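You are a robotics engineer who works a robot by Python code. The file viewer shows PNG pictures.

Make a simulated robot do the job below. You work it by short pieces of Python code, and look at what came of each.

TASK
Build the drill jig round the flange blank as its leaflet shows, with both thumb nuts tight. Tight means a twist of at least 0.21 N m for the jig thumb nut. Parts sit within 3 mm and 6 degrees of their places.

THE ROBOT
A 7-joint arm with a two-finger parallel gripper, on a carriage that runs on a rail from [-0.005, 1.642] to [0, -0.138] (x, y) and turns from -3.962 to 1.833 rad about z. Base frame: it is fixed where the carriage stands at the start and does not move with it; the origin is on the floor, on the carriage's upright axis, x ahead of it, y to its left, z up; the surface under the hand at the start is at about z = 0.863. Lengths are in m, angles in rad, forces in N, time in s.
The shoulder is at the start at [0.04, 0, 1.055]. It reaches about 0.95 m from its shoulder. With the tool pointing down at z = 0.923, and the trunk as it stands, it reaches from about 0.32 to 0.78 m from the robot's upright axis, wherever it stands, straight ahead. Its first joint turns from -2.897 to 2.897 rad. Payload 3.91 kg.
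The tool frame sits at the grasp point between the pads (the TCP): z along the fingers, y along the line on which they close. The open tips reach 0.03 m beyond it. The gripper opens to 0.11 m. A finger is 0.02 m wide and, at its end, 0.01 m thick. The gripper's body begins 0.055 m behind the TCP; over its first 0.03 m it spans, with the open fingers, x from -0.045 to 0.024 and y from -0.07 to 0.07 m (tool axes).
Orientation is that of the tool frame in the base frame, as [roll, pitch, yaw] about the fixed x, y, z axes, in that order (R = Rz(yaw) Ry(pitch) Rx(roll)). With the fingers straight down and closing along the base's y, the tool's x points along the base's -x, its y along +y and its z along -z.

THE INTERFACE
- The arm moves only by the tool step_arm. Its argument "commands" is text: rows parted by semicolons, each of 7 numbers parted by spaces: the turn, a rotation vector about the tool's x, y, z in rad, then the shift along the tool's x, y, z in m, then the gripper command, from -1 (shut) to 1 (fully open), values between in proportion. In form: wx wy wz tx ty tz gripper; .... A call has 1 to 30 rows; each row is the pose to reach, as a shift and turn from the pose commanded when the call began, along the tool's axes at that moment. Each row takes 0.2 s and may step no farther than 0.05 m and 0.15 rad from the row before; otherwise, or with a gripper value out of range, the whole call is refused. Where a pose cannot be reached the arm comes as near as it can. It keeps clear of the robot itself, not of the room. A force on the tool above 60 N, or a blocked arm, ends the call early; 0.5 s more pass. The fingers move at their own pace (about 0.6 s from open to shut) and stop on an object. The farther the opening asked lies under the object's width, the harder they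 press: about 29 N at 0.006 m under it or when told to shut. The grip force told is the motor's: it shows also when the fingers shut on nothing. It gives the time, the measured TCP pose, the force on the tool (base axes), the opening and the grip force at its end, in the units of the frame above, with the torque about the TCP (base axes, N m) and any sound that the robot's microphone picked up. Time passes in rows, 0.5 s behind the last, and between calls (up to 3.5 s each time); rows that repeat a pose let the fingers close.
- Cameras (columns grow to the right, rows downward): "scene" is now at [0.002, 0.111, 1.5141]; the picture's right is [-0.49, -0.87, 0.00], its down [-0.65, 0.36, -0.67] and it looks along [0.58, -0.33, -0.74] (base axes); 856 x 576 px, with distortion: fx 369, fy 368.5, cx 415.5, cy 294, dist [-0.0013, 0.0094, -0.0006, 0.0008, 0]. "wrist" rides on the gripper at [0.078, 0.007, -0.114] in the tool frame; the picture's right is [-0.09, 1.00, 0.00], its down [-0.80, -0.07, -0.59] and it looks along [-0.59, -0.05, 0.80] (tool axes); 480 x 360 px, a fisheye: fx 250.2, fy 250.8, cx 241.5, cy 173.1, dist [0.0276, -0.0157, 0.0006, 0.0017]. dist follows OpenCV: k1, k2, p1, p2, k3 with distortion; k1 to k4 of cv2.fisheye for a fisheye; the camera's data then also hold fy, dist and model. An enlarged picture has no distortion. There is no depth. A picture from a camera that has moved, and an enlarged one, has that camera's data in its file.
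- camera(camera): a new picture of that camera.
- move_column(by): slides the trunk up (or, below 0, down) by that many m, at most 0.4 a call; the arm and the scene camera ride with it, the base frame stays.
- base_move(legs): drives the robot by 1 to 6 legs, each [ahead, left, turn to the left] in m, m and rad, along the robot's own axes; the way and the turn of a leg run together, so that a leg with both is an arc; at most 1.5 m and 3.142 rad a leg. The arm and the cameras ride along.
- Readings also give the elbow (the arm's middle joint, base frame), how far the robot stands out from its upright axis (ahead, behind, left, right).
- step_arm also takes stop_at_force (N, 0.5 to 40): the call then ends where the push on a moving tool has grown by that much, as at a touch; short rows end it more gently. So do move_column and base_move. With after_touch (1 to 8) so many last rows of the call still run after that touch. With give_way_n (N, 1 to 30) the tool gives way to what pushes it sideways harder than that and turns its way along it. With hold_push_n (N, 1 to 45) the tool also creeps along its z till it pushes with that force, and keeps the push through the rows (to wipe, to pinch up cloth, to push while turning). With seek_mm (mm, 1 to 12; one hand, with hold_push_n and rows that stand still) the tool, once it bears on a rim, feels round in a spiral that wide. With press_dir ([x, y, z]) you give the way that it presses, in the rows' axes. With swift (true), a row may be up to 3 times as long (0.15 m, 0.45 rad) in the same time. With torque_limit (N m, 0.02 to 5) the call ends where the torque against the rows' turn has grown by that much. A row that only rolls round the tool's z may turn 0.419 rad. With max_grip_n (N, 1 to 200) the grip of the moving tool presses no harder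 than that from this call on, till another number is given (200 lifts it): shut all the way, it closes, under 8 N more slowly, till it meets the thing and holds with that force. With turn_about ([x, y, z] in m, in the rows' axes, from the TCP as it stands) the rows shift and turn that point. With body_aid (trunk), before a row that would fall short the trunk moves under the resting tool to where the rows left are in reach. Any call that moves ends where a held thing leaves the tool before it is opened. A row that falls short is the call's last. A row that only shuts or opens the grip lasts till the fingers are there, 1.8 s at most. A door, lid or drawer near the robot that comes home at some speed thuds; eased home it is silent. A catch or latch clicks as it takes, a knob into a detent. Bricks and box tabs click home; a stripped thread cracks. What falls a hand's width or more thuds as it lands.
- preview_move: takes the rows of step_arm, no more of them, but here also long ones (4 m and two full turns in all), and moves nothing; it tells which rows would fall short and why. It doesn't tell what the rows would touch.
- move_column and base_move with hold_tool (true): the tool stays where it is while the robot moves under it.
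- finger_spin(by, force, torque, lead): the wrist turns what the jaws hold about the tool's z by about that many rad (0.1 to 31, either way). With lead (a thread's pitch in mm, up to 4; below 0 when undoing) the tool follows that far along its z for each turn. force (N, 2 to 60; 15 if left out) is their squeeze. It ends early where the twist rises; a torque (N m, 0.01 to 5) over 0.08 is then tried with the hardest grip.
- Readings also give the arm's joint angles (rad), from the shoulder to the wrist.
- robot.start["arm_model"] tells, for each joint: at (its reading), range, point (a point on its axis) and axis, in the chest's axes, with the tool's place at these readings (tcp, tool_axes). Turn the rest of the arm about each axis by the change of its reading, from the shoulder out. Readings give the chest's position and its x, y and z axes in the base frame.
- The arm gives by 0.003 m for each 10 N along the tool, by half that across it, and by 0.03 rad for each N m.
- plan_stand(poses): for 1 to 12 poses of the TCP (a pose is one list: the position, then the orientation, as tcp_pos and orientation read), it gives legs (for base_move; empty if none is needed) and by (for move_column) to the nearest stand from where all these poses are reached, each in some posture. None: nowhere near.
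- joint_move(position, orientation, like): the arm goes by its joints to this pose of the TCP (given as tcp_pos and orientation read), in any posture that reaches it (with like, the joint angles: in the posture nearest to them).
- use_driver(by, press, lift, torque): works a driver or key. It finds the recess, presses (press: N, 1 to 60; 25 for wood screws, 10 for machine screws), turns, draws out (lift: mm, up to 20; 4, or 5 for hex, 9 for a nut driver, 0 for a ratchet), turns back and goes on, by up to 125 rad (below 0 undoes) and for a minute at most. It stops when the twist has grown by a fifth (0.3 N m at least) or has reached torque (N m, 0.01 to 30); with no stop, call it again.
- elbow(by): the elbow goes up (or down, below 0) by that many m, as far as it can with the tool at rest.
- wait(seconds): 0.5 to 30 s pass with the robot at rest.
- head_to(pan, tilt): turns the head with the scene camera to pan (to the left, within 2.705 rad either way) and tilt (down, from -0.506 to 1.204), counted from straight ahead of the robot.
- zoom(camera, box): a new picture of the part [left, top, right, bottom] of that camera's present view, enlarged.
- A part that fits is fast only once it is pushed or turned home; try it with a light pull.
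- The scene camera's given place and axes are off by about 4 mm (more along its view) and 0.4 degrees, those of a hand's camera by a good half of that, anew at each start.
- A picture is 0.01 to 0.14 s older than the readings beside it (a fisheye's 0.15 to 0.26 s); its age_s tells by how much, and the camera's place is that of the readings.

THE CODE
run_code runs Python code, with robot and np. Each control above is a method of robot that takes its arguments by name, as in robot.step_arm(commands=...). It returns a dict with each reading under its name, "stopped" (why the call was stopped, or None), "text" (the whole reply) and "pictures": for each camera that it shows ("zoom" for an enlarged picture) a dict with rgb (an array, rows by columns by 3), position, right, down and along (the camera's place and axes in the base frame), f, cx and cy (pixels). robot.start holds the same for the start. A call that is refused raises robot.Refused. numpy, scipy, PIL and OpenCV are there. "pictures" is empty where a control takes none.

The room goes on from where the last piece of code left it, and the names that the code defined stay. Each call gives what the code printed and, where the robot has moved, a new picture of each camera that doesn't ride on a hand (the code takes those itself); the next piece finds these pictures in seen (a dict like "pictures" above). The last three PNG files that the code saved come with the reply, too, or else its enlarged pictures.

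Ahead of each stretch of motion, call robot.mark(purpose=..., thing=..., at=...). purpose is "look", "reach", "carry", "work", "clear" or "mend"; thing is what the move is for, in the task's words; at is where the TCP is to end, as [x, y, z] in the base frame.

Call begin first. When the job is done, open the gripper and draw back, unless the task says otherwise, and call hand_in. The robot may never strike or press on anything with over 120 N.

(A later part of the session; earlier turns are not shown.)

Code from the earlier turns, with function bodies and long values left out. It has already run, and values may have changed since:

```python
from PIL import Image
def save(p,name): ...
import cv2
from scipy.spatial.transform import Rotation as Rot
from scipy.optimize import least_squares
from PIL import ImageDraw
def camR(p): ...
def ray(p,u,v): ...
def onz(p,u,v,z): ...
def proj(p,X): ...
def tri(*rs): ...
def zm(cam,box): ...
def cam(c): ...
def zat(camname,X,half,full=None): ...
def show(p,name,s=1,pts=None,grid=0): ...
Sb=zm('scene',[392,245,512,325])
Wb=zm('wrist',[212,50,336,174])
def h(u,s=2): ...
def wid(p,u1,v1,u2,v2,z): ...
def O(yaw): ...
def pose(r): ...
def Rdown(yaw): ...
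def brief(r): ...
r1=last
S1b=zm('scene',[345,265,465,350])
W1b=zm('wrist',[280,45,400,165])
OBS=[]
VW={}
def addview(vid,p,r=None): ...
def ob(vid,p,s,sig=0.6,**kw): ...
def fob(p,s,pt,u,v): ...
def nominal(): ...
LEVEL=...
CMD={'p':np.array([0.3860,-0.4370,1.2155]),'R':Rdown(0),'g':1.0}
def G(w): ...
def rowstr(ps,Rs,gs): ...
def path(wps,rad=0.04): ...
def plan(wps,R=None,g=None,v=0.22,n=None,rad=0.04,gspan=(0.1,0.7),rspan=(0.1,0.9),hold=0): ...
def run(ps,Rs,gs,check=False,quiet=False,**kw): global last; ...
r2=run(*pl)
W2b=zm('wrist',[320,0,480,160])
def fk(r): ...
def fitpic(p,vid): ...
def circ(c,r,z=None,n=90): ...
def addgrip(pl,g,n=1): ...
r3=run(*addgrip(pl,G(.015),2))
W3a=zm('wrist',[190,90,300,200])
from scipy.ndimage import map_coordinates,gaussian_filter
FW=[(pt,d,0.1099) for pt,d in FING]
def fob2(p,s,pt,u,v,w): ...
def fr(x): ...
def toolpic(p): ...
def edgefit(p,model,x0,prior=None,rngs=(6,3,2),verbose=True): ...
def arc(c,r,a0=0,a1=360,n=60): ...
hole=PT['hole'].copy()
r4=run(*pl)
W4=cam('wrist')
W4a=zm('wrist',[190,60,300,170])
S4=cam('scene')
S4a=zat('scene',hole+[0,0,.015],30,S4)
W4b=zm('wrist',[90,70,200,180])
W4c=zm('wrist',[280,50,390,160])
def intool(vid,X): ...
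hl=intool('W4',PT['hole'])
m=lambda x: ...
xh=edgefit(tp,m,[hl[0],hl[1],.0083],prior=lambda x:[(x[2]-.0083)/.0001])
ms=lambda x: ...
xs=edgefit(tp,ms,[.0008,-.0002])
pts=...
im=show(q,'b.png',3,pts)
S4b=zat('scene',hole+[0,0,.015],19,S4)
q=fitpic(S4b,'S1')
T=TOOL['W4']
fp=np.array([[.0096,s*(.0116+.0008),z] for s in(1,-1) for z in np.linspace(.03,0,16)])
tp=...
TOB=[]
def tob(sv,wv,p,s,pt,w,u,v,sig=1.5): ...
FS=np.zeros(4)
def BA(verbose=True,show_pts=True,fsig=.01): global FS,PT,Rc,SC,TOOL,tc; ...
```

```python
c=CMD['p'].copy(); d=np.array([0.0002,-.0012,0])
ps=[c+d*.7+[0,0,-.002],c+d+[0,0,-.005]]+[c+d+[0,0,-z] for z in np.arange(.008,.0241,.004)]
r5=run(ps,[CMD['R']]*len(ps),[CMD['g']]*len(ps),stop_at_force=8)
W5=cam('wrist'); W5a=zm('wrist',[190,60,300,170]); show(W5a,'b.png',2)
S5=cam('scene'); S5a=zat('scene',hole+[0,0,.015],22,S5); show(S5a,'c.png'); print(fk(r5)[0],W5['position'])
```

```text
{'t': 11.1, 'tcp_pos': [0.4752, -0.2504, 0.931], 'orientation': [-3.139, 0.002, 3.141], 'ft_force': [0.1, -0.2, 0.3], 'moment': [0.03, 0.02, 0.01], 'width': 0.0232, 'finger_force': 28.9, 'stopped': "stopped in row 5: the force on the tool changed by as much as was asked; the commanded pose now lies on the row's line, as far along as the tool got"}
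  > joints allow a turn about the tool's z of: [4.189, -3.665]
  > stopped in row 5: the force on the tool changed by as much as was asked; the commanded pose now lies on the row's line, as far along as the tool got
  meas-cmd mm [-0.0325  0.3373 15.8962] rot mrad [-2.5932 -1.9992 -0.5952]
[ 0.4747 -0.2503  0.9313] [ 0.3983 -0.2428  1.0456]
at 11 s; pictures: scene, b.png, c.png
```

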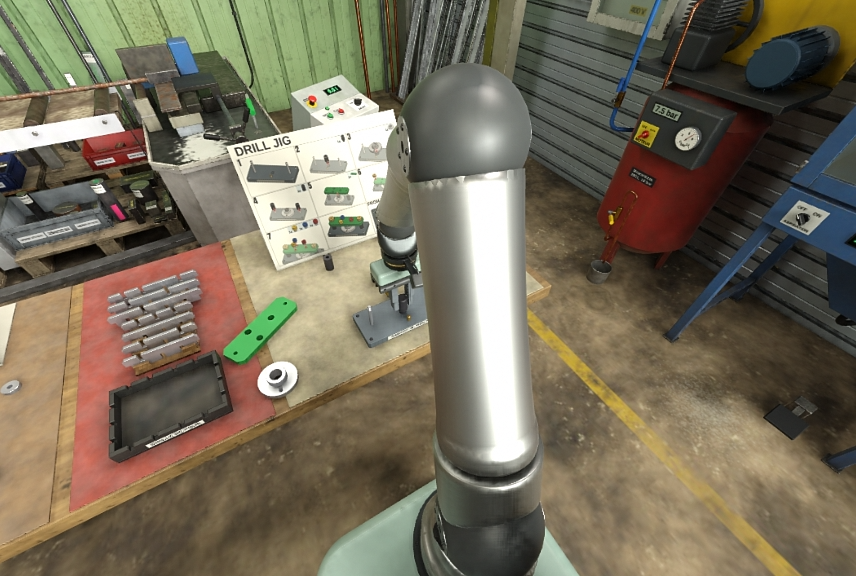

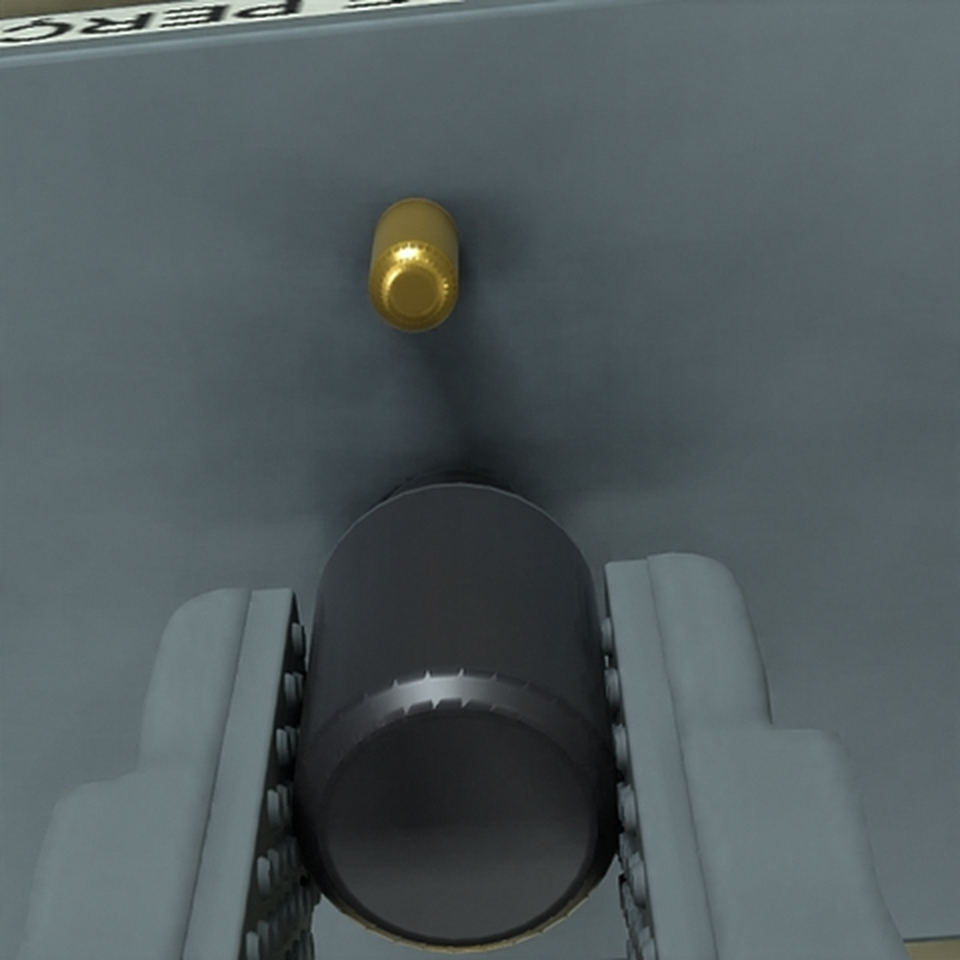

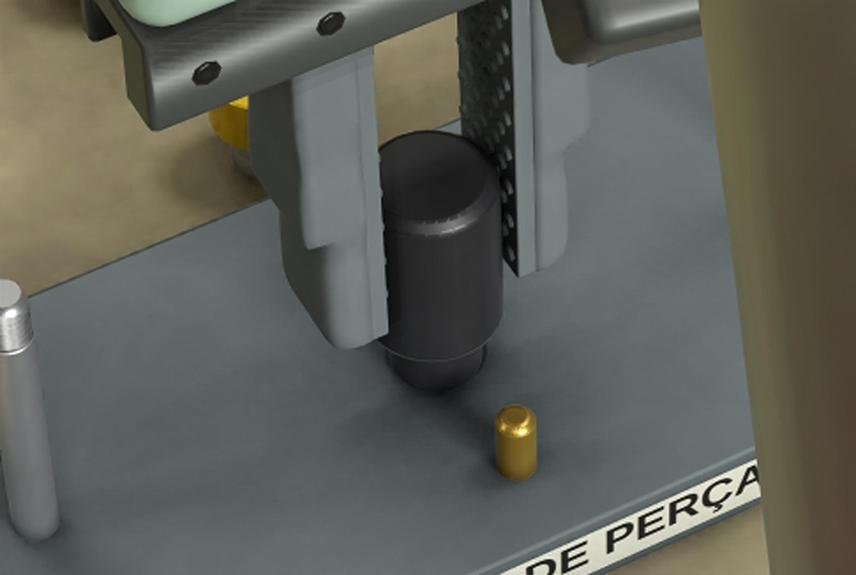

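```python
def still(n,g=None): return [CMD['p'].copy()]*n,[CMD['R']]*n,[CMD['g'] if g is None else g]*n
robot.mark(purpose='work',thing='locating pin',at=[.4753,-.2505,.920])
r6=run(*still(5),hold_push_n=15,seek_mm=3)
W6=cam('wrist'); W6a=zm('wrist',[190,60,300,170]); show(W6a,'b.png',2)
S6=cam('scene'); S6a=zat('scene',hole+[0,0,.015],22,S6); show(S6a,'c.png'); print(fk(r6)[0],W6['position'])
```

```text
{'t': 16.4, 'tcp_pos': [0.4787, -0.2521, 0.918], 'orientation': [3.14, 0.002, -3.141], 'ft_force': [-0.8, -0.7, 0.0], 'moment': [0.04, -0.02, 0.03], 'width': 0.023, 'finger_force': 28.7, 'stopped': 'stopped in row 5: it sank and bears again, or is held from two sides; the commanded pose is now the measured one'}
  > mean force: [-0.03, 0.21, 6.15]
  > joints allow a turn about the tool's z of: [4.189, -3.665]
  > the tool went since the first touch: [0.0022, -0.0016, -0.0141]
  > stopped in row 5: it sank and bears again, or is held from two sides; the commanded pose is now the measured one
  meas-cmd mm [  3.5  -1.7 -13. ] rot mrad [ 1.5932 -1.9995  0.5942]
[ 0.4765 -0.2514  0.9173] [ 0.3989 -0.2454  1.031 ]
at 16 s; pictures: scene, b.png, c.png
```

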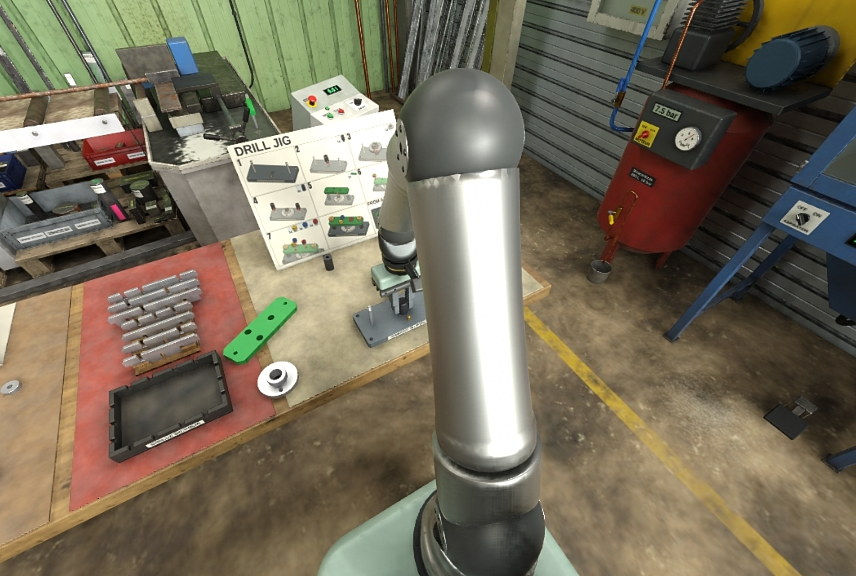

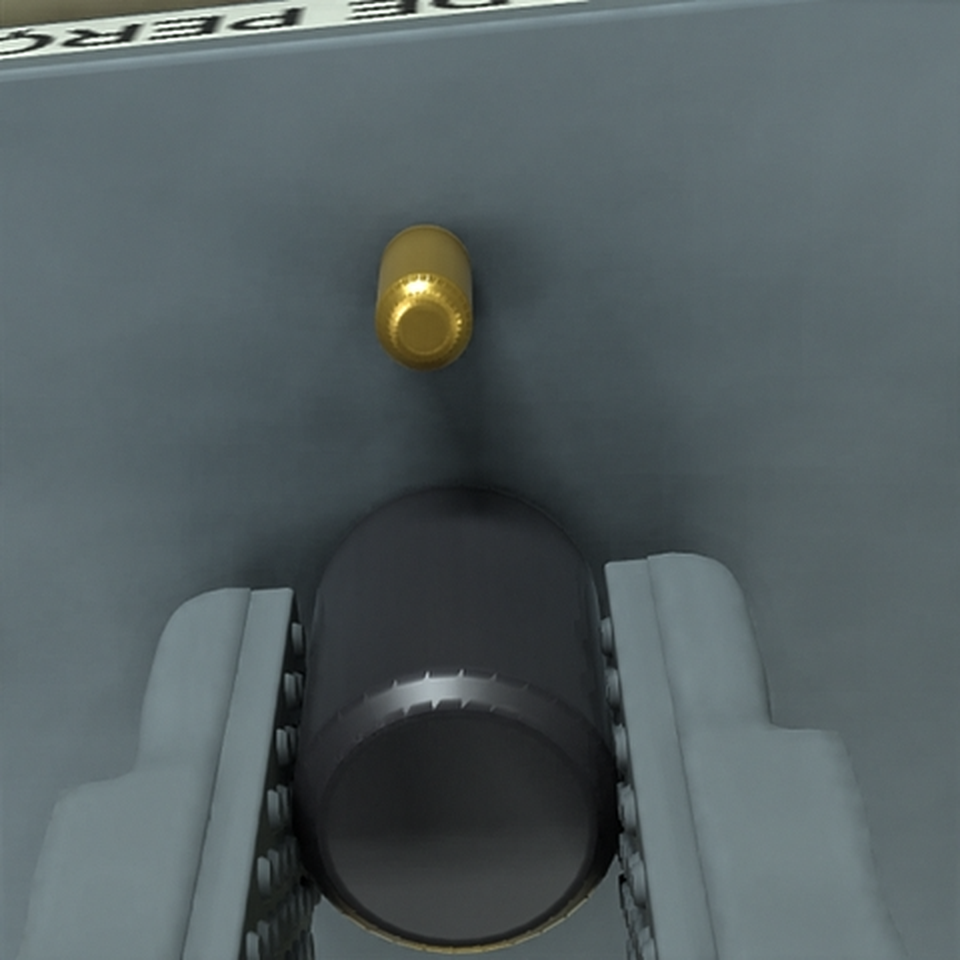

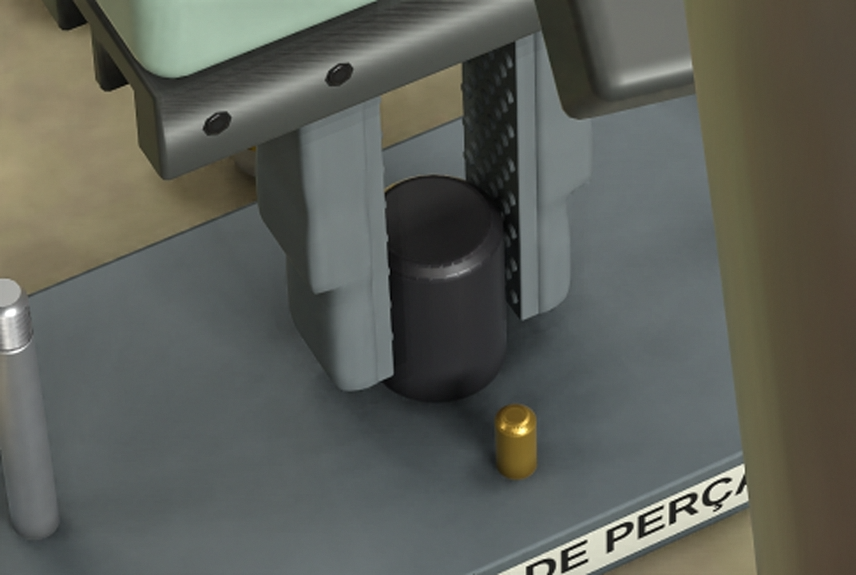

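```python
def pc(p,cp,cR):
    q=dict(p); M=cR.as_matrix(); q.update(position=cp,right=M[:,0],down=M[:,1],along=M[:,2]); return q
def guess(p,r=None):
    if r is not None:
        tp,tR=fk(r); return pc(p,tp+tR.apply(tc),tR*Rc)
    R=Rot.from_matrix(camR(p)); return pc(p,np.array(p['position'])+R.apply(SC[:3]),R*Rot.from_rotvec(SC[3:]))
def findbolt(q,X):
    u,v=proj(q,X)[0]; rad=q['f']*.008/np.linalg.norm(X-q['position'])*1.3
    g=q['rgb'].astype(float).mean(-1); H,W=g.shape
    for it in range(3):
        yy,xx=np.mgrid[:H,:W]; m=(xx-u)**2+(yy-v)**2<rad**2
        if m.sum()<20: return None
        bg=np.percentile(g[m],70); fg=np.percentile(g[m],8); th=(bg*.5+fg*.5)
        b=((g<th)&m).astype(np.uint8); 
        n,lab,st,cen=cv2.connectedComponentsWithStats(cv2.morphologyEx(b,cv2.MORPH_CLOSE,np.ones((3,3))))
        if n<2: return None
        k=1+st[1:,4].argmax(); hull=cv2.convexHull(np.argwhere(lab==k)[:,::-1].astype(np.int32)); M=cv2.moments(hull)
        if M['m00']==0: return None
        u,v=M['m10']/M['m00'],M['m01']/M['m00']
    return u,v
def findcirc(q,X,r,rng=(8,4,2),rs=.0002,search=.003):
    # coarse search then edge fit, in the plane z=X[2]
    im=q['rgb'].astype(float); im=np.stack([gaussian_filter(im[...,k],1.) for k in range(3)],-1)
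    best=None; ca=circ([0,0,0],1.,n=40)
    for dx in np.arange(-search,search+1e-6,.00025):
        for dy in np.arange(-search,search+1e-6,.00025):
            c=X+[dx,dy,0]; a=proj(q,c+ca*(r-.0003)); b=proj(q,c+ca*(r+.0003))
            A=np.stack([map_coordinates(im[...,k],[a[:,1],a[:,0]],order=1,mode='nearest') for k in range(3)],-1);B=np.stack([map_coordinates(im[...,k],[b[:,1],b[:,0]],order=1,mode='nearest') for k in range(3)],-1)
            s=np.sqrt(np.linalg.norm(A-B,axis=1)).mean()-.15*A.std(0).mean()
            if best is None or s>best[0]: best=(s,c)
    c=best[1]
    x=edgefit(q,lambda x:[arc([x[0],x[1],X[2]],x[2])],[c[0],c[1],r],prior=lambda x:[(x[2]-r)/rs],rngs=(2,1.5),verbose=False)
    return tuple(proj(q,[x[0],x[1],X[2]])[0]),x
def sheet(tiles,name,n=4,sz=240):
    ims=[]
    for q,(u,v),lab,half,pts in tiles:
        im=Image.fromarray(q['rgb'].astype(np.uint8)).transform((sz,sz),Image.EXTENT,(u+.5-half,v+.5-half,u+.5+half,v+.5+half),Image.BICUBIC)
        d=ImageDraw.Draw(im); d.line((sz/2-4,sz/2,sz/2+4,sz/2),fill=(255,0,0)); d.line((sz/2,sz/2-4,sz/2,sz/2+4),fill=(255,0,0)); d.text((3,3),lab,fill=(255,255,0))
        if pts is not None:
            for a,b in proj(q,pts): d.point(((a-u+half)*sz/2/half,(b-v+half)*sz/2/half),fill=(255,0,255))
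        ims.append(im)
    S=Image.new('RGB',(sz*n,sz*((len(ims)+n-1)//n)))
    for i,im in enumerate(ims): S.paste(im,(i%n*sz,i//n*sz))
    S.save(name)
RAD={'studL':.0028,'studR':.0028,'dowel':.0019,'hole':.0085,'yel':.0024,'blue':.003,'red':.0045,'nut1':.0043,'nut2':.0043,'sp1':.0045,'sp2':.0045,'flhub':.0123,'flhole':.004,'pl1':.0045,'pl2':.0045,'pla':.0073,'plb':.0073,'plc':.0073,'pinT':.01}
def locate(q,k,X=None,search=.003):
    X=PT[k] if X is None else np.array(X)
    sc=q['f']/np.linalg.norm(X-q['position'])
    if k in('b1','b2','b3','b4'): uv=findbolt(q,X); return uv,(q,uv,k,sc*.009,None)
    uv,x=findcirc(q,X,RAD[k],search=search); return uv,(q,uv,k+' r%.2f'%(x[2]*1e3),sc*(RAD[k]+.004),circ([x[0],x[1],X[2]],x[2],n=50))
def autoview(vid,camname,r,names,fname='a.png',half=42,Xs={}):
    full=cam(camname); addview(vid,full,r if camname=='wrist' else None)
    if camname=='wrist': VW[vid]['fk']=fk(r)
    g=guess(full,r if camname=='wrist' else None); tiles=[]; OBS[:]=[o for o in OBS if o[0]!=vid]; Z={}
    for k in names:
        X=Xs.get(k,PT.get(k)); z=zat(camname,X,half if camname=='wrist' else 20,g); q=guess(z,r if camname=='wrist' else None)
        uv,t=locate(q,k,X); tiles.append(t); ob(vid,z,1,.7 if camname=='wrist' else 1.5,**{k:uv}); Z[k]=z
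    sheet(tiles,fname); VW[vid]['z']=Z; VW[vid]['full']=full
for k,r_ in(('W1',r1),('W2',r2),('W3',r3),('W4',r4)): VW[k]['fk']=fk(r_)
autoview('W6','wrist',r6,['studL','studR','dowel','b1','b2','b3','b4'])
tiles=[];NEW=[]
for vid,p,ks in(('W4',W4b,['b4','b3','studR']),('W4',W4c,['b2','b1','studL']),('W4',W4a,['dowel']),('W0',Wb,['b1','b2','b3','b4','studL','studR','hole']),('W1',W1b,['b1','b2','b3','b4','studL','studR','hole']),('S0',Sb,['b1','b2','b3']),('S1',S1b,['b1','b2','b4'])):
    for k in ks:
        uv,t=locate(fitpic(p,vid),k,search=.001); tiles.append(t); NEW.append((vid,p,k,uv))
sheet(tiles,'b.png',7,150)
```

```text
at 16 s; pictures: a.png, b.png
```

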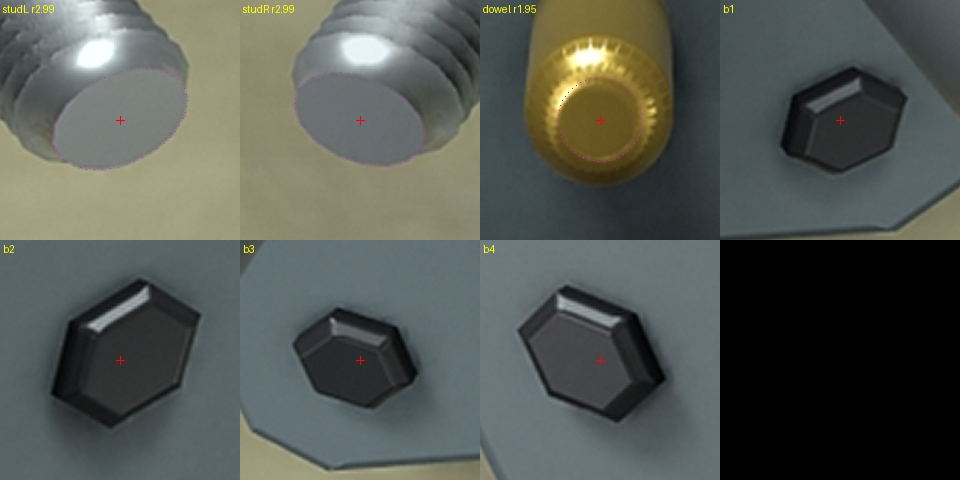

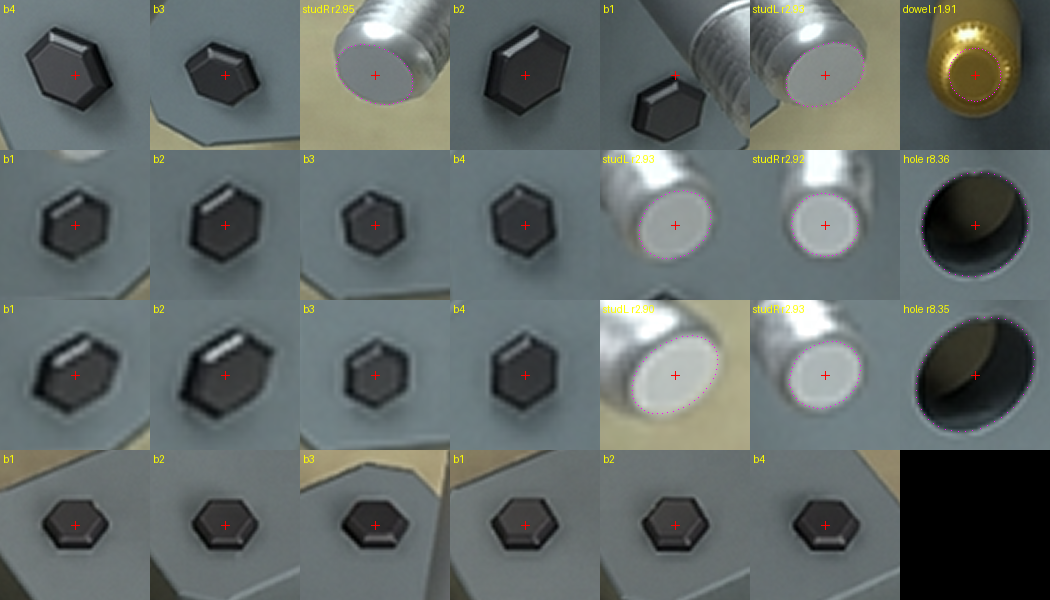

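```python
def findbolt(q,X):
    u,v=proj(q,X)[0]; rad=q['f']*.008/np.linalg.norm(X-q['position'])*1.2
    g=q['rgb'].astype(float)[...,1]; H,W=g.shape
    yy,xx=np.mgrid[:H,:W]
    for it in range(3):
        m=(xx-u)**2+(yy-v)**2<rad**2
        if m.sum()<20: return None
        bg=np.percentile(g[m],80); th=bg*.56
        b=((g<th)&m).astype(np.uint8)
        n,lab,st,cen=cv2.connectedComponentsWithStats(cv2.morphologyEx(b,cv2.MORPH_CLOSE,np.ones((3,3))))
        if n<2: return None
        k=1+st[1:,4].argmax(); hull=cv2.convexHull(np.argwhere(lab==k)[:,::-1].astype(np.int32)); M=cv2.moments(hull)
        if M['m00']==0: return None
        u,v=M['m10']/M['m00'],M['m01']/M['m00']
    return u,v
RAD.update(studL=.003,studR=.003,dowel=.00195,hole=.00835)
tiles=[]
for vid,p,ks in[('W4',W4b,['b4','b3','studR']),('W4',W4c,['b2','b1','studL']),('W4',W4a,['dowel']),('W0',Wb,['b1','b2','b3','b4','studL','studR','hole']),('W1',W1b,['b1','b2','b3','b4','studL','studR','hole']),('S0',Sb,['b1','b2','b3','hole']),('S1',S1b,['b1','b2','b4','hole']),('W2',W2b,['b3'])]+[('W6',z,[k]) for k,z in VW['W6']['z'].items()]:
    for k in ks:
        q=fitpic(p,vid) if 'fit' in VW[vid] else guess(p,r6)
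        uv,t=locate(q,k,search=.001 if vid!='W6' else .003); tiles.append(t); OBS[:]=[o for o in OBS if not(o[0]==vid and o[1]==k)]; ob(vid,p,1,.5 if vid[0]=='W' else .7,**{k:uv})
sheet(tiles,'b.png',8,130)
import inspect
def BA(verbose=True,show_pts=True,fsig=.003):
    global PT,tc,Rc,TOOL,SC,FS,FKO
    tc0,Rc0,_=nominal()
    cnt={}
    for o in OBS: cnt.setdefault(o[1],set()).add(o[0])
    names=[k for k in cnt if len(cnt[k])>1]; obs=[o for o in OBS if o[1] in names]
    vids=list(VW); ni={k:i for i,k in enumerate(names)}; vi={k:i for i,k in enumerate(vids)}
    X0=np.array([PT[k] if k in PT else tri(*[(VW[o[0]]['pos'],VW[o[0]]['R'].apply(o[2])) for o in obs if o[1]==k])[0] for k in names])
    nv=len(vids)
    ov=np.array([vi[o[0]] for o in obs]);on=np.array([ni[o[1]] for o in obs]);od=np.array([o[2] for o in obs]);osig=np.array([o[3] for o in obs])
    isw=np.array([VW[k]['type']=='w' for k in vids]); hf=np.array(['fk' in VW[k] for k in vids])
    FP=np.array([VW[k]['fk'][0] for k in vids if 'fk' in VW[k]]); FR=Rot.from_quat([VW[k]['fk'][1].as_quat() for k in vids if 'fk' in VW[k]])
    P0=np.array([VW[k]['tp'] if VW[k]['type']=='w' else VW[k]['pos'] for k in vids]); R0=Rot.from_quat([(VW[k]['tR'] if VW[k]['type']=='w' else VW[k]['R']).as_quat() for k in vids])
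    CP=np.array([VW[k]['pos'] for k in vids]); CR=Rot.from_quat([VW[k]['R'].as_quat() for k in vids])
    fpt=np.array([f[0] for f in FW]);fd=np.array([f[1] for f in FW]);fw=np.array([f[2] for f in FW])
    def nz(c,k):
        c=c*np.c_[1+k,1+k,np.ones(len(c))]; return c/np.linalg.norm(c,axis=1)[:,None]
    def unpack(x):
        w=x[:6];s=x[6:12];fg=x[12:15];fs=x[15:17];fo=x[17:20];d=x[20:20+6*nv].reshape(nv,6);X=X0+x[20+6*nv:].reshape(-1,3)
        tc=tc0+w[:3];Rc=Rc0*Rot.from_rotvec(w[3:])
        tp=P0+d[:,:3];tR=Rot.from_rotvec(d[:,3:])*R0;M=tR.as_matrix()
        cp=np.where(isw[:,None],tp+M@tc,tp+M@s[:3]); cR=np.where(isw[:,None,None],M@Rc.as_matrix(),M@Rot.from_rotvec(s[3:]).as_matrix())
        return w,s,fg,fs,fo,d,X,tc,Rc,cp,cR,tp,tR
    def res(x):
        w,s,fg,fs,fo,d,X,tc,Rc,cp,cR,tp,tR=unpack(x)
        c=nz(np.einsum('ni,nij->nj',X[on]-cp[ov],cR[ov]),np.where(isw[ov],fs[0],fs[1]))
        R=[((c-od)/osig[:,None]).ravel(),w[:3]/.002,w[3:]/.006,s[:3]/.004,s[3:]/.007,fs/fsig]
        R+=[(d[:,:3]/.001).ravel(),(d[isw,3:]/.002).ravel(),(d[~isw,3:]/.001).ravel(),((tp+tR.apply(tc0)-CP)[isw]/.001).ravel(),((tR*Rc0*CR.inv()).as_rotvec()[isw]/.002).ravel()]
        R+=[((tp[hf]-FP-fo)/.0005).ravel(),((tR[np.where(hf)[0]]*FR.inv()).as_rotvec()/.0012).ravel(),fo/.002]
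        q=Rc.inv().apply(np.c_[fpt[:,0]*(.0095+fg[0]),fpt[:,1]*(fw/2+.0008+fg[1]),np.full(len(fw),.03+fg[2])]-tc)
        R.append(((nz(q,np.full(len(q),fs[0]))-fd)/.0008).ravel())
        R.append(fg/[.001,.001,.0003])
        for sv,wv,pt,wd,dd,sg in TOB:
            Y=tp[vi[wv]]+tR[vi[wv]].apply([pt[0]*(.0095+fg[0]),pt[1]*(wd/2+.0008+fg[1]),.03+fg[2]])
            R.append((nz(((Y-cp[vi[sv]])@cR[vi[sv]])[None],fs[1:2])[0]-dd)/sg)
        R.append([(X[ni[a],2]-X[ni[b],2])/.0002 for a,b in LEVEL if a in ni and b in ni])
        return np.concatenate(R)
    sol=least_squares(res,np.zeros(20+6*nv+3*len(names)),x_scale=.001,loss='soft_l1',f_scale=2.)
    w,s,fg,FS,FKO,d,X,tc,Rc,cp,cR,tp,tR=unpack(sol.x); PT.update(dict(zip(names,X))); SC=s
    TOOL={k:(tp[i],tR[i]) for i,k in enumerate(vids) if isw[i]}
    for i,k in enumerate(vids): VW[k]['fit']=(cp[i],Rot.from_matrix(cR[i]))
    if verbose:
        rr=sol.fun[:3*len(obs)].reshape(-1,3); e=np.linalg.norm(rr,axis=1)
        print('cost %.1f rms %.2f'%(sol.cost,np.sqrt((e**2).mean())),'worst',[(obs[i][0],obs[i][1],float(round(e[i],1))) for i in np.argsort(-e)[:4]])
        print('wrist',w,'scene',s,'fg',fg,'fs',FS,'fko',FKO,'studs %.4f'%np.linalg.norm(PT['studL']-PT['studR']))
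        for k in [k for k in vids if 'fk' in VW[k]][-5:]: print(k,'tool',TOOL[k][0],'-fk mm',(TOOL[k][0]-VW[k]['fk'][0])*1e3,'rot',(TOOL[k][1]*VW[k]['fk'][1].inv()).as_rotvec()*1e3)
        if show_pts: print({k:np.round(PT[k],4).tolist() for k in names})
OBS[:]=[o for o in OBS if not(o[0]=='S4' and o[1]=='hole')]
BA()
print('hole in tool W4',intool('W4',PT['hole']),'W6',intool('W6',PT['hole']),'pin in tool',intool('W3',PT['pin']))
tp=toolpic(W6a)
for zt_ in (.0067,.008,.009): print(zt_,(onz(tp,h(454),h(673),zt_+.002)+onz(tp,h(463),h(954),zt_+.002))/2)
```

```text
cost 69.3 rms 0.66 worst [('W1', 'dowel', 2.7), ('W0', 'dowel', 2.6), ('S4', 'studL', 2.0), ('S4', 'dowel', 1.9)]
wrist [ 0.0009  0.0001 -0.0033 -0.0019 -0.0047 -0.003 ] scene [ 0.001   0.0016 -0.0018  0.0039 -0.0019  0.0009] fg [0.0002 0.0001 0.0001] fs [ 0.0023 -0.0004] fko [ 0.0003 -0.0003  0.0004] studs 0.1514
W1 tool [ 0.3861 -0.4372  1.2158] -fk mm [ 0.3619 -0.7785  0.1056] rot [-1.5155 -1.2723 -0.1078]
W2 tool [ 0.6539 -0.476   0.9617] -fk mm [ 0.0088 -0.144   0.8785] rot [ 0.8265 -0.6978  0.0334]
W3 tool [ 0.6571 -0.4733  0.9154] -fk mm [0.2848 0.0681 0.1791] rot [-0.33   -1.0081  0.7607]
W4 tool [ 0.4753 -0.2494  0.9417] -fk mm [-0.0849 -0.6744  1.8679] rot [ 0.1358 -0.2081 -0.3311]
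W6 tool [ 0.4774 -0.2515  0.9165] -fk mm [ 0.9308 -0.0725 -0.7904] rot [-0.1681 -1.6467  1.7412]
{'studL': [0.4752, -0.1755, 0.9374], 'studR': [0.4756, -0.327, 0.9374], 'dowel': [0.4461, -0.2512, 0.8924], 'yel': [0.5434, -0.2524, 0.8862], 'nut1': [0.6007, -0.2479, 0.8791], 'blue': [0.5951, -0.3868, 0.8861], 'flhub': [0.4482, 0.0388, 0.8871], 'flhole': [0.4198, 0.0405, 0.8726], 'pl1': [0.5472, 0.0987, 0.8742], 'pla': [0.5617, 0.0463, 0.8742], 'plb': [0.5895, 0.0643, 0.8742], 'plc': [0.6046, 0.0113, 0.8742], 'pl2': [0.6303, -0.028, 0.8742], 'pin': [0.6558, -0.4749, 0.909], 'r1': [0.7009, -0.4656, 0.8778], 'r2': [0.7008, -0.4255, 0.8778], 'r3': [0.7006, -0.3856, 0.8778], 'r4': [0.7001, -0.3405, 0.8781], 'red': [0.4675, -0.524, 0.8862], 'nut2': [0.4704, -0.4701, 0.8791], 'sp2': [0.5266, -0.4297, 0.9002], 'sp1': [0.7037, -0.1617, 0.9001], 'b4': [0.4399, -0.3451, 0.8788], 'b3': [0.5118, -0.3451, 0.8787], 'b2': [0.4394, -0.1576, 0.8788], 'b1': [0.5112, -0.1575, 0.8787], 'hole': [0.4752, -0.2512, 0.8785]}
hole in tool W4 [ 0.0002 -0.0017  0.0632] W6 [0.0023 0.0002 0.038 ] pin in tool [ 0.0013 -0.0015  0.0065]
0.0067 [0.0001 0.     0.0087]
0.008 [-0.0007 -0.      0.01  ]
0.009 [-0.0013 -0.0001  0.011 ]
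at 16 s; pictures: b.png
```

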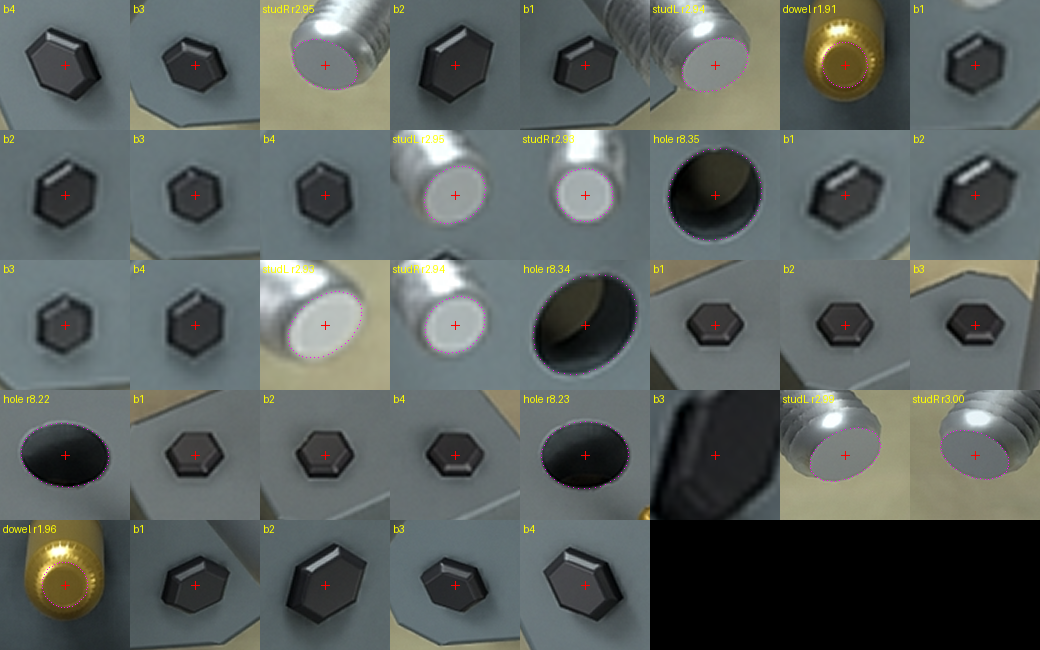

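```python
g=fitpic(W6,'W6')
for k in('studL','studR','b2','dowel'):
    u,v=proj(g,PT[k])[0]
    for hf,du,dv in((42,0,0),(55,0,0),(55,25,0),(55,-25,0),(55,0,25),(55,0,-25),(30,0,0)):
        b=[u+du-hf,v+dv-hf,u+du+hf,v+dv+hf]
        if min(b)<0: continue
        z=zm('wrist',b); q=fitpic(z,'W6'); uv,t=locate(q,k,search=.001)
        print(k,hf,du,dv,'f',z['f'],z['cx'],z['cy'],'n',np.round([(uv[0]-z['cx'])/z['f'],(uv[1]-z['cy'])/z['f']],5),z['position'])
```

```text
studL 42 0 0 f 987.5 -422.2 255.2 n [ 0.6442 -0.0128] [ 0.3989 -0.2454  1.031 ]
studL 55 0 0 f 734.5 -270.6 252.0 n [ 0.6441 -0.013 ] [ 0.3989 -0.2454  1.031 ]
studL 55 25 0 f 629.7 -305.3 251.0 n [ 0.644 -0.013] [ 0.3989 -0.2454  1.031 ]
studL 55 -25 0 f 829.0 -214.8 252.7 n [ 0.6444 -0.0128] [ 0.3989 -0.2454  1.031 ]
studL 55 0 25 f 714.3 -263.6 155.9 n [ 0.6441 -0.0131] [ 0.3989 -0.2454  1.031 ]
studL 55 0 -25 f 706.8 -261.1 346.6 n [ 0.644 -0.013] [ 0.3989 -0.2454  1.031 ]
studL 30 0 0 f 1407.3 -682.2 261.0 n [ 0.6443 -0.0129] [ 0.3989 -0.2454  1.031 ]
studR 42 0 0 f 1021.8 870.1 155.0 n [-0.5895  0.0744] [ 0.3989 -0.2454  1.031 ]
studR 55 0 0 f 759.9 726.2 173.0 n [-0.5896  0.0744] [ 0.3989 -0.2454  1.031 ]
studR 55 25 0 f 850.7 664.4 169.4 n [-0.5895  0.0743] [ 0.3989 -0.2454  1.031 ]
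studR 55 -25 0 f 658.3 767.8 177.1 n [-0.5895  0.0742] [ 0.3989 -0.2454  1.031 ]
studR 55 0 25 f 725.4 714.6 79.6 n [-0.5897  0.0742] [ 0.3989 -0.2454  1.031 ]
studR 55 0 -25 f 768.7 728.6 272.2 n [-0.5897  0.0741] [ 0.3989 -0.2454  1.031 ]
studR 30 0 0 f 1455.2 1115.8 124.2 n [-0.5895  0.0744] [ 0.3989 -0.2454  1.031 ]
b2 42 0 0 f 831.2 -330.4 661.6 n [ 0.6359 -0.4638] [ 0.3989 -0.2454  1.031 ]
b2 55 0 0 f 609.3 -204.6 571.7 n [ 0.6361 -0.4639] [ 0.3989 -0.2454  1.031 ]
b2 55 25 0 f 508.2 -229.3 540.5 n [ 0.6358 -0.464 ] [ 0.3989 -0.2454  1.031 ]
b2 55 -25 0 f 706.3 -160.7 600.8 n [ 0.6358 -0.4641] [ 0.3989 -0.2454  1.031 ]
b2 55 0 25 f 661.1 -220.3 502.4 n [ 0.636  -0.4638] [ 0.3989 -0.2454  1.031 ]
b2 30 0 0 f 1196.0 -548.0 818.7 n [ 0.6358 -0.4636] [ 0.3989 -0.2454  1.031 ]
dowel 42 0 0 f 1270.4 259.6 669.2 n [-0.0125 -0.3246] [ 0.3989 -0.2454  1.031 ]
dowel 55 0 0 f 955.4 255.2 572.0 n [-0.012  -0.3271] [ 0.3989 -0.2454  1.031 ]
dowel 55 25 0 f 939.1 146.0 570.4 n [-0.0122 -0.3276] [ 0.3989 -0.2454  1.031 ]
dowel 55 -25 0 f 931.7 363.2 569.7 n [-0.0118 -0.3272] [ 0.3989 -0.2454  1.031 ]
dowel 55 0 25 f 1009.8 255.5 475.7 n [-0.0123 -0.3276] [ 0.3989 -0.2454  1.031 ]
dowel 55 0 -25 f 881.0 254.6 654.4 n [-0.0121 -0.3276] [ 0.3989 -0.2454  1.031 ]
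dowel 30 0 0 f 1790.6 266.8 833.6 n [-0.0126 -0.3246] [ 0.3989 -0.2454  1.031 ]
at 16 s; pictures: 102_zoom.png, 103_zoom.png, 104_zoom.png
```

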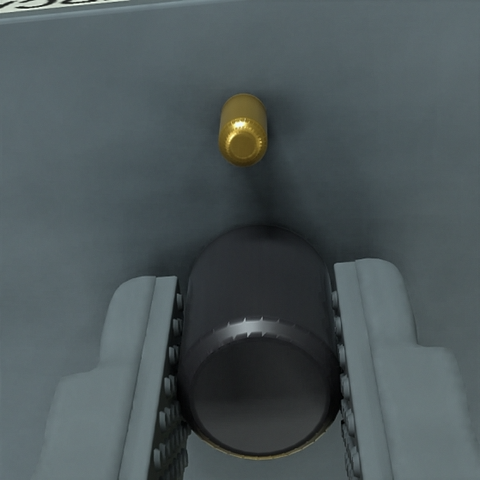

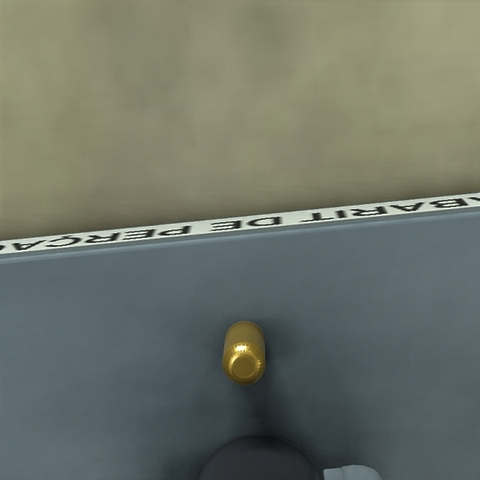

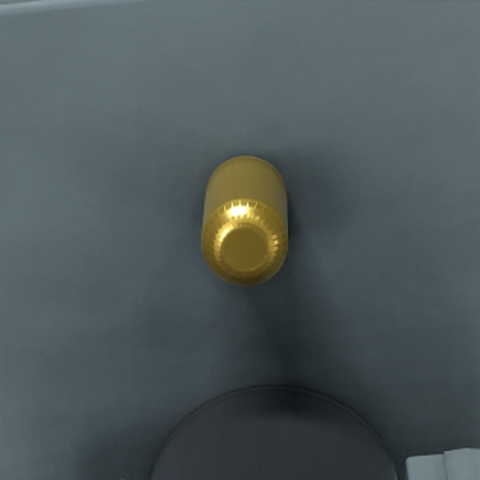

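```python
def pnp(vid,names,T0,fixR=False,PTS=None):
    PTS=PTS or PT
    o=[x for x in OBS if x[0]==vid and x[1] in names]
    def f(x):
        tR=Rot.from_rotvec(x[3:])*T0[1]; tp=T0[0]+x[:3]; cp=tp+tR.apply(tc); cR=tR*Rc; out=[]
        for _,k,d,s in o:
            c=cR.inv().apply(PTS[k]-cp)*[1+FS[0],1+FS[0],1]; out.append((c/np.linalg.norm(c)-d)/s)
        return np.r_[np.ravel(out),x[3:]/(1e-6 if fixR else .003)]
    s=least_squares(f,np.zeros(6),x_scale=.001); return (T0[0]+s.x[:3],Rot.from_rotvec(s.x[3:])*T0[1]),s
for vid in('W4','W6'):
    print(vid,{x[1]:np.round(x[2][:2]/x[2][2],4).tolist() for x in OBS if x[0]==vid},VW[vid]['fk'][0],VW[vid]['fk'][1].as_euler('xyz'))
    for nm in(['studL','studR'],['b1','b2','b3','b4'],['studL','studR','b1','b2','b3','b4']):
        T,s=pnp(vid,nm,VW[vid]['fk']); print('  ',nm,s.x*1e3,np.abs(s.fun).max())
print(W4b['position'],W4c['position'],W4a['position'],W6a['position'])
print(r4['text'],r6['text'])
```

```text
W4 {'b4': [-0.555, -0.3765], 'b3': [-0.4165, -0.0396], 'studR': [-0.5148, -0.0261], 'b2': [0.5434, -0.4836], 'b1': [0.4637, -0.1065], 'studL': [0.5326, -0.1053], 'dowel': [-0.0207, -0.3647]} [ 0.4754 -0.2487  0.9398] [-3.139   0.0014  3.1409]
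   ['studL', 'studR'] [-0.0402 -0.6931  1.9331  0.4039  0.0012 -0.6288] 0.2096121891509153
   ['b1', 'b2', 'b3', 'b4'] [-0.0872 -0.6867  1.962   0.4246 -0.0857 -0.2948] 0.14735250330069766
   ['studL', 'studR', 'b1', 'b2', 'b3', 'b4'] [-0.0551 -0.7123  1.9521  0.6835  0.2918 -0.2918] 0.22781837845187497
W6 {'studL': [0.6441, -0.013], 'studR': [-0.5896, 0.0742], 'dowel': [-0.0124, -0.3277], 'b1': [0.5257, -0.048], 'b2': [0.6359, -0.4638], 'b3': [-0.4554, 0.0237], 'b4': [-0.624, -0.3436]} [ 0.4765 -0.2514  0.9173] [ 3.1399 -0.0006  3.1401]
   ['studL', 'studR'] [ 0.8952 -0.0311 -0.8032 -0.8749 -0.0026  1.1133] 0.371116211418012
   ['b1', 'b2', 'b3', 'b4'] [ 0.9425 -0.0472 -0.821  -0.4563 -1.7802  1.6736] 0.5934071341709919
   ['studL', 'studR', 'b1', 'b2', 'b3', 'b4'] [ 0.9362 -0.0554 -0.8064 -0.3433 -1.7942  1.6814] 0.5980685065761088
[ 0.3981 -0.2421  1.0538] [ 0.3981 -0.2421  1.0538] [ 0.3981 -0.2421  1.0538] [ 0.3989 -0.2454  1.031 ]
t: 9.6
tcp_pos: [0.4742, -0.2484, 0.9397]
orientation: [-3.139, 0.002, 3.141]
ft_force: [-0.3, -0.7, -1.1]
moment: [-0.01, 0.0, -0.02]
width: 0.0232
finger_force: 28.6
joint angles: [0.288, 0.403, 0.03, 2.016, -0.021, 0.721, -0.244]
elbow: [0.2191, -0.1858, 1.3897]
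joints allow a turn about the tool's z of: [4.189, -3.665]
trunk travel left (down, up): [-0.5, 0.09]
robot x, y, heading: [-0.0008, -0.128, -0.001]
stands out: [0.529, 0.209, 1.984, 0.217]
chest position: [0.0004, -0.1307, 1.0561]
chest axes: [[1.0, 0.0, -0.0001], [0.0, 1.0, 0.0], [0.0001, 0.0, 1.0]]
head pan, tilt: [-0.511, 0.836] t: 16.4
tcp_pos: [0.4787, -0.2521, 0.918]
orientation: [3.14, 0.002, -3.141]
ft_force: [-0.8, -0.7, 0.0]
mean force: [-0.03, 0.21, 6.15]
moment: [0.04, -0.02, 0.03]
width: 0.023
finger_force: 28.7
joint angles: [0.293, 0.45, 0.028, 2.021, -0.017, 0.672, -0.253]
elbow: [0.2307, -0.1876, 1.3831]
joints allow a turn about the tool's z of: [4.189, -3.665]
the tool went since the first touch: [0.0022, -0.0016, -0.0141]
trunk travel left (down, up): [-0.5, 0.09]
robot x, y, heading: [-0.0008, -0.128, -0.001]
stands out: [0.531, 0.209, 1.984, 0.217]
chest position: [0.0003, -0.1307, 1.0559]
chest axes: [[1.0, 0.0, 0.0], [0.0, 1.0, 0.0], [0.0, 0.0, 1.0]]
head pan, tilt: [-0.511, 0.836]
stopped in row 5: it sank and bears again, or is held from two sides; the commanded pose is now the measured one
at 16 s; pictures: none, as the robot has not moved
```

```python
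r7=robot.wait(seconds=0.5); brief(r7); print(fk(r7)[0])
autoview('W7','wrist',r7,['studL','studR','b1','b2','b3','b4'])
T,s=pnp('W7',['studL','studR','b1','b2','b3','b4'],VW['W7']['fk']); print(s.x*1e3,np.abs(s.fun).max(),T[1].inv().apply(PT['hole']-T[0]),VW['W7']['full']['age_s'],VW['W7']['pos'])
print({x[1]:np.round(x[2][:2]/x[2][2],4).tolist() for x in OBS if x[0]=='W7'})
W7a=zm('wrist',[190,60,300,170]); show(W7a,'b.png',2)
S7=cam('scene'); S7a=zat('scene',hole+[0,0,.015],19,S7); show(S7a,'c.png',1.5)
```

```text
{'t': 16.9, 'tcp_pos': [0.4787, -0.2521, 0.918], 'orientation': [3.14, 0.002, -3.141], 'ft_force': [0.7, 0.6, -0.9], 'moment': [-0.01, -0.01, 0.0], 'width': 0.023, 'finger_force': 28.3, 'stopped': None}
  > mean force: [-0.18, -0.22, 0.04]
[ 0.4767 -0.2506  0.9173]
[ 0.5398 -0.9338 -1.0035 -0.1143 -1.9278  0.0689] 0.6425990841251744 [0.0021 0.0002 0.0378] 0.254 [ 0.3989 -0.2454  1.031 ]
{'studL': [0.6445, -0.0107], 'studR': [-0.5899, 0.0761], 'b1': [0.5258, -0.0468], 'b2': [0.6363, -0.462], 'b3': [-0.4556, 0.0249], 'b4': [-0.6244, -0.3424]}
at 17 s; pictures: scene, a.png, b.png, c.png
```

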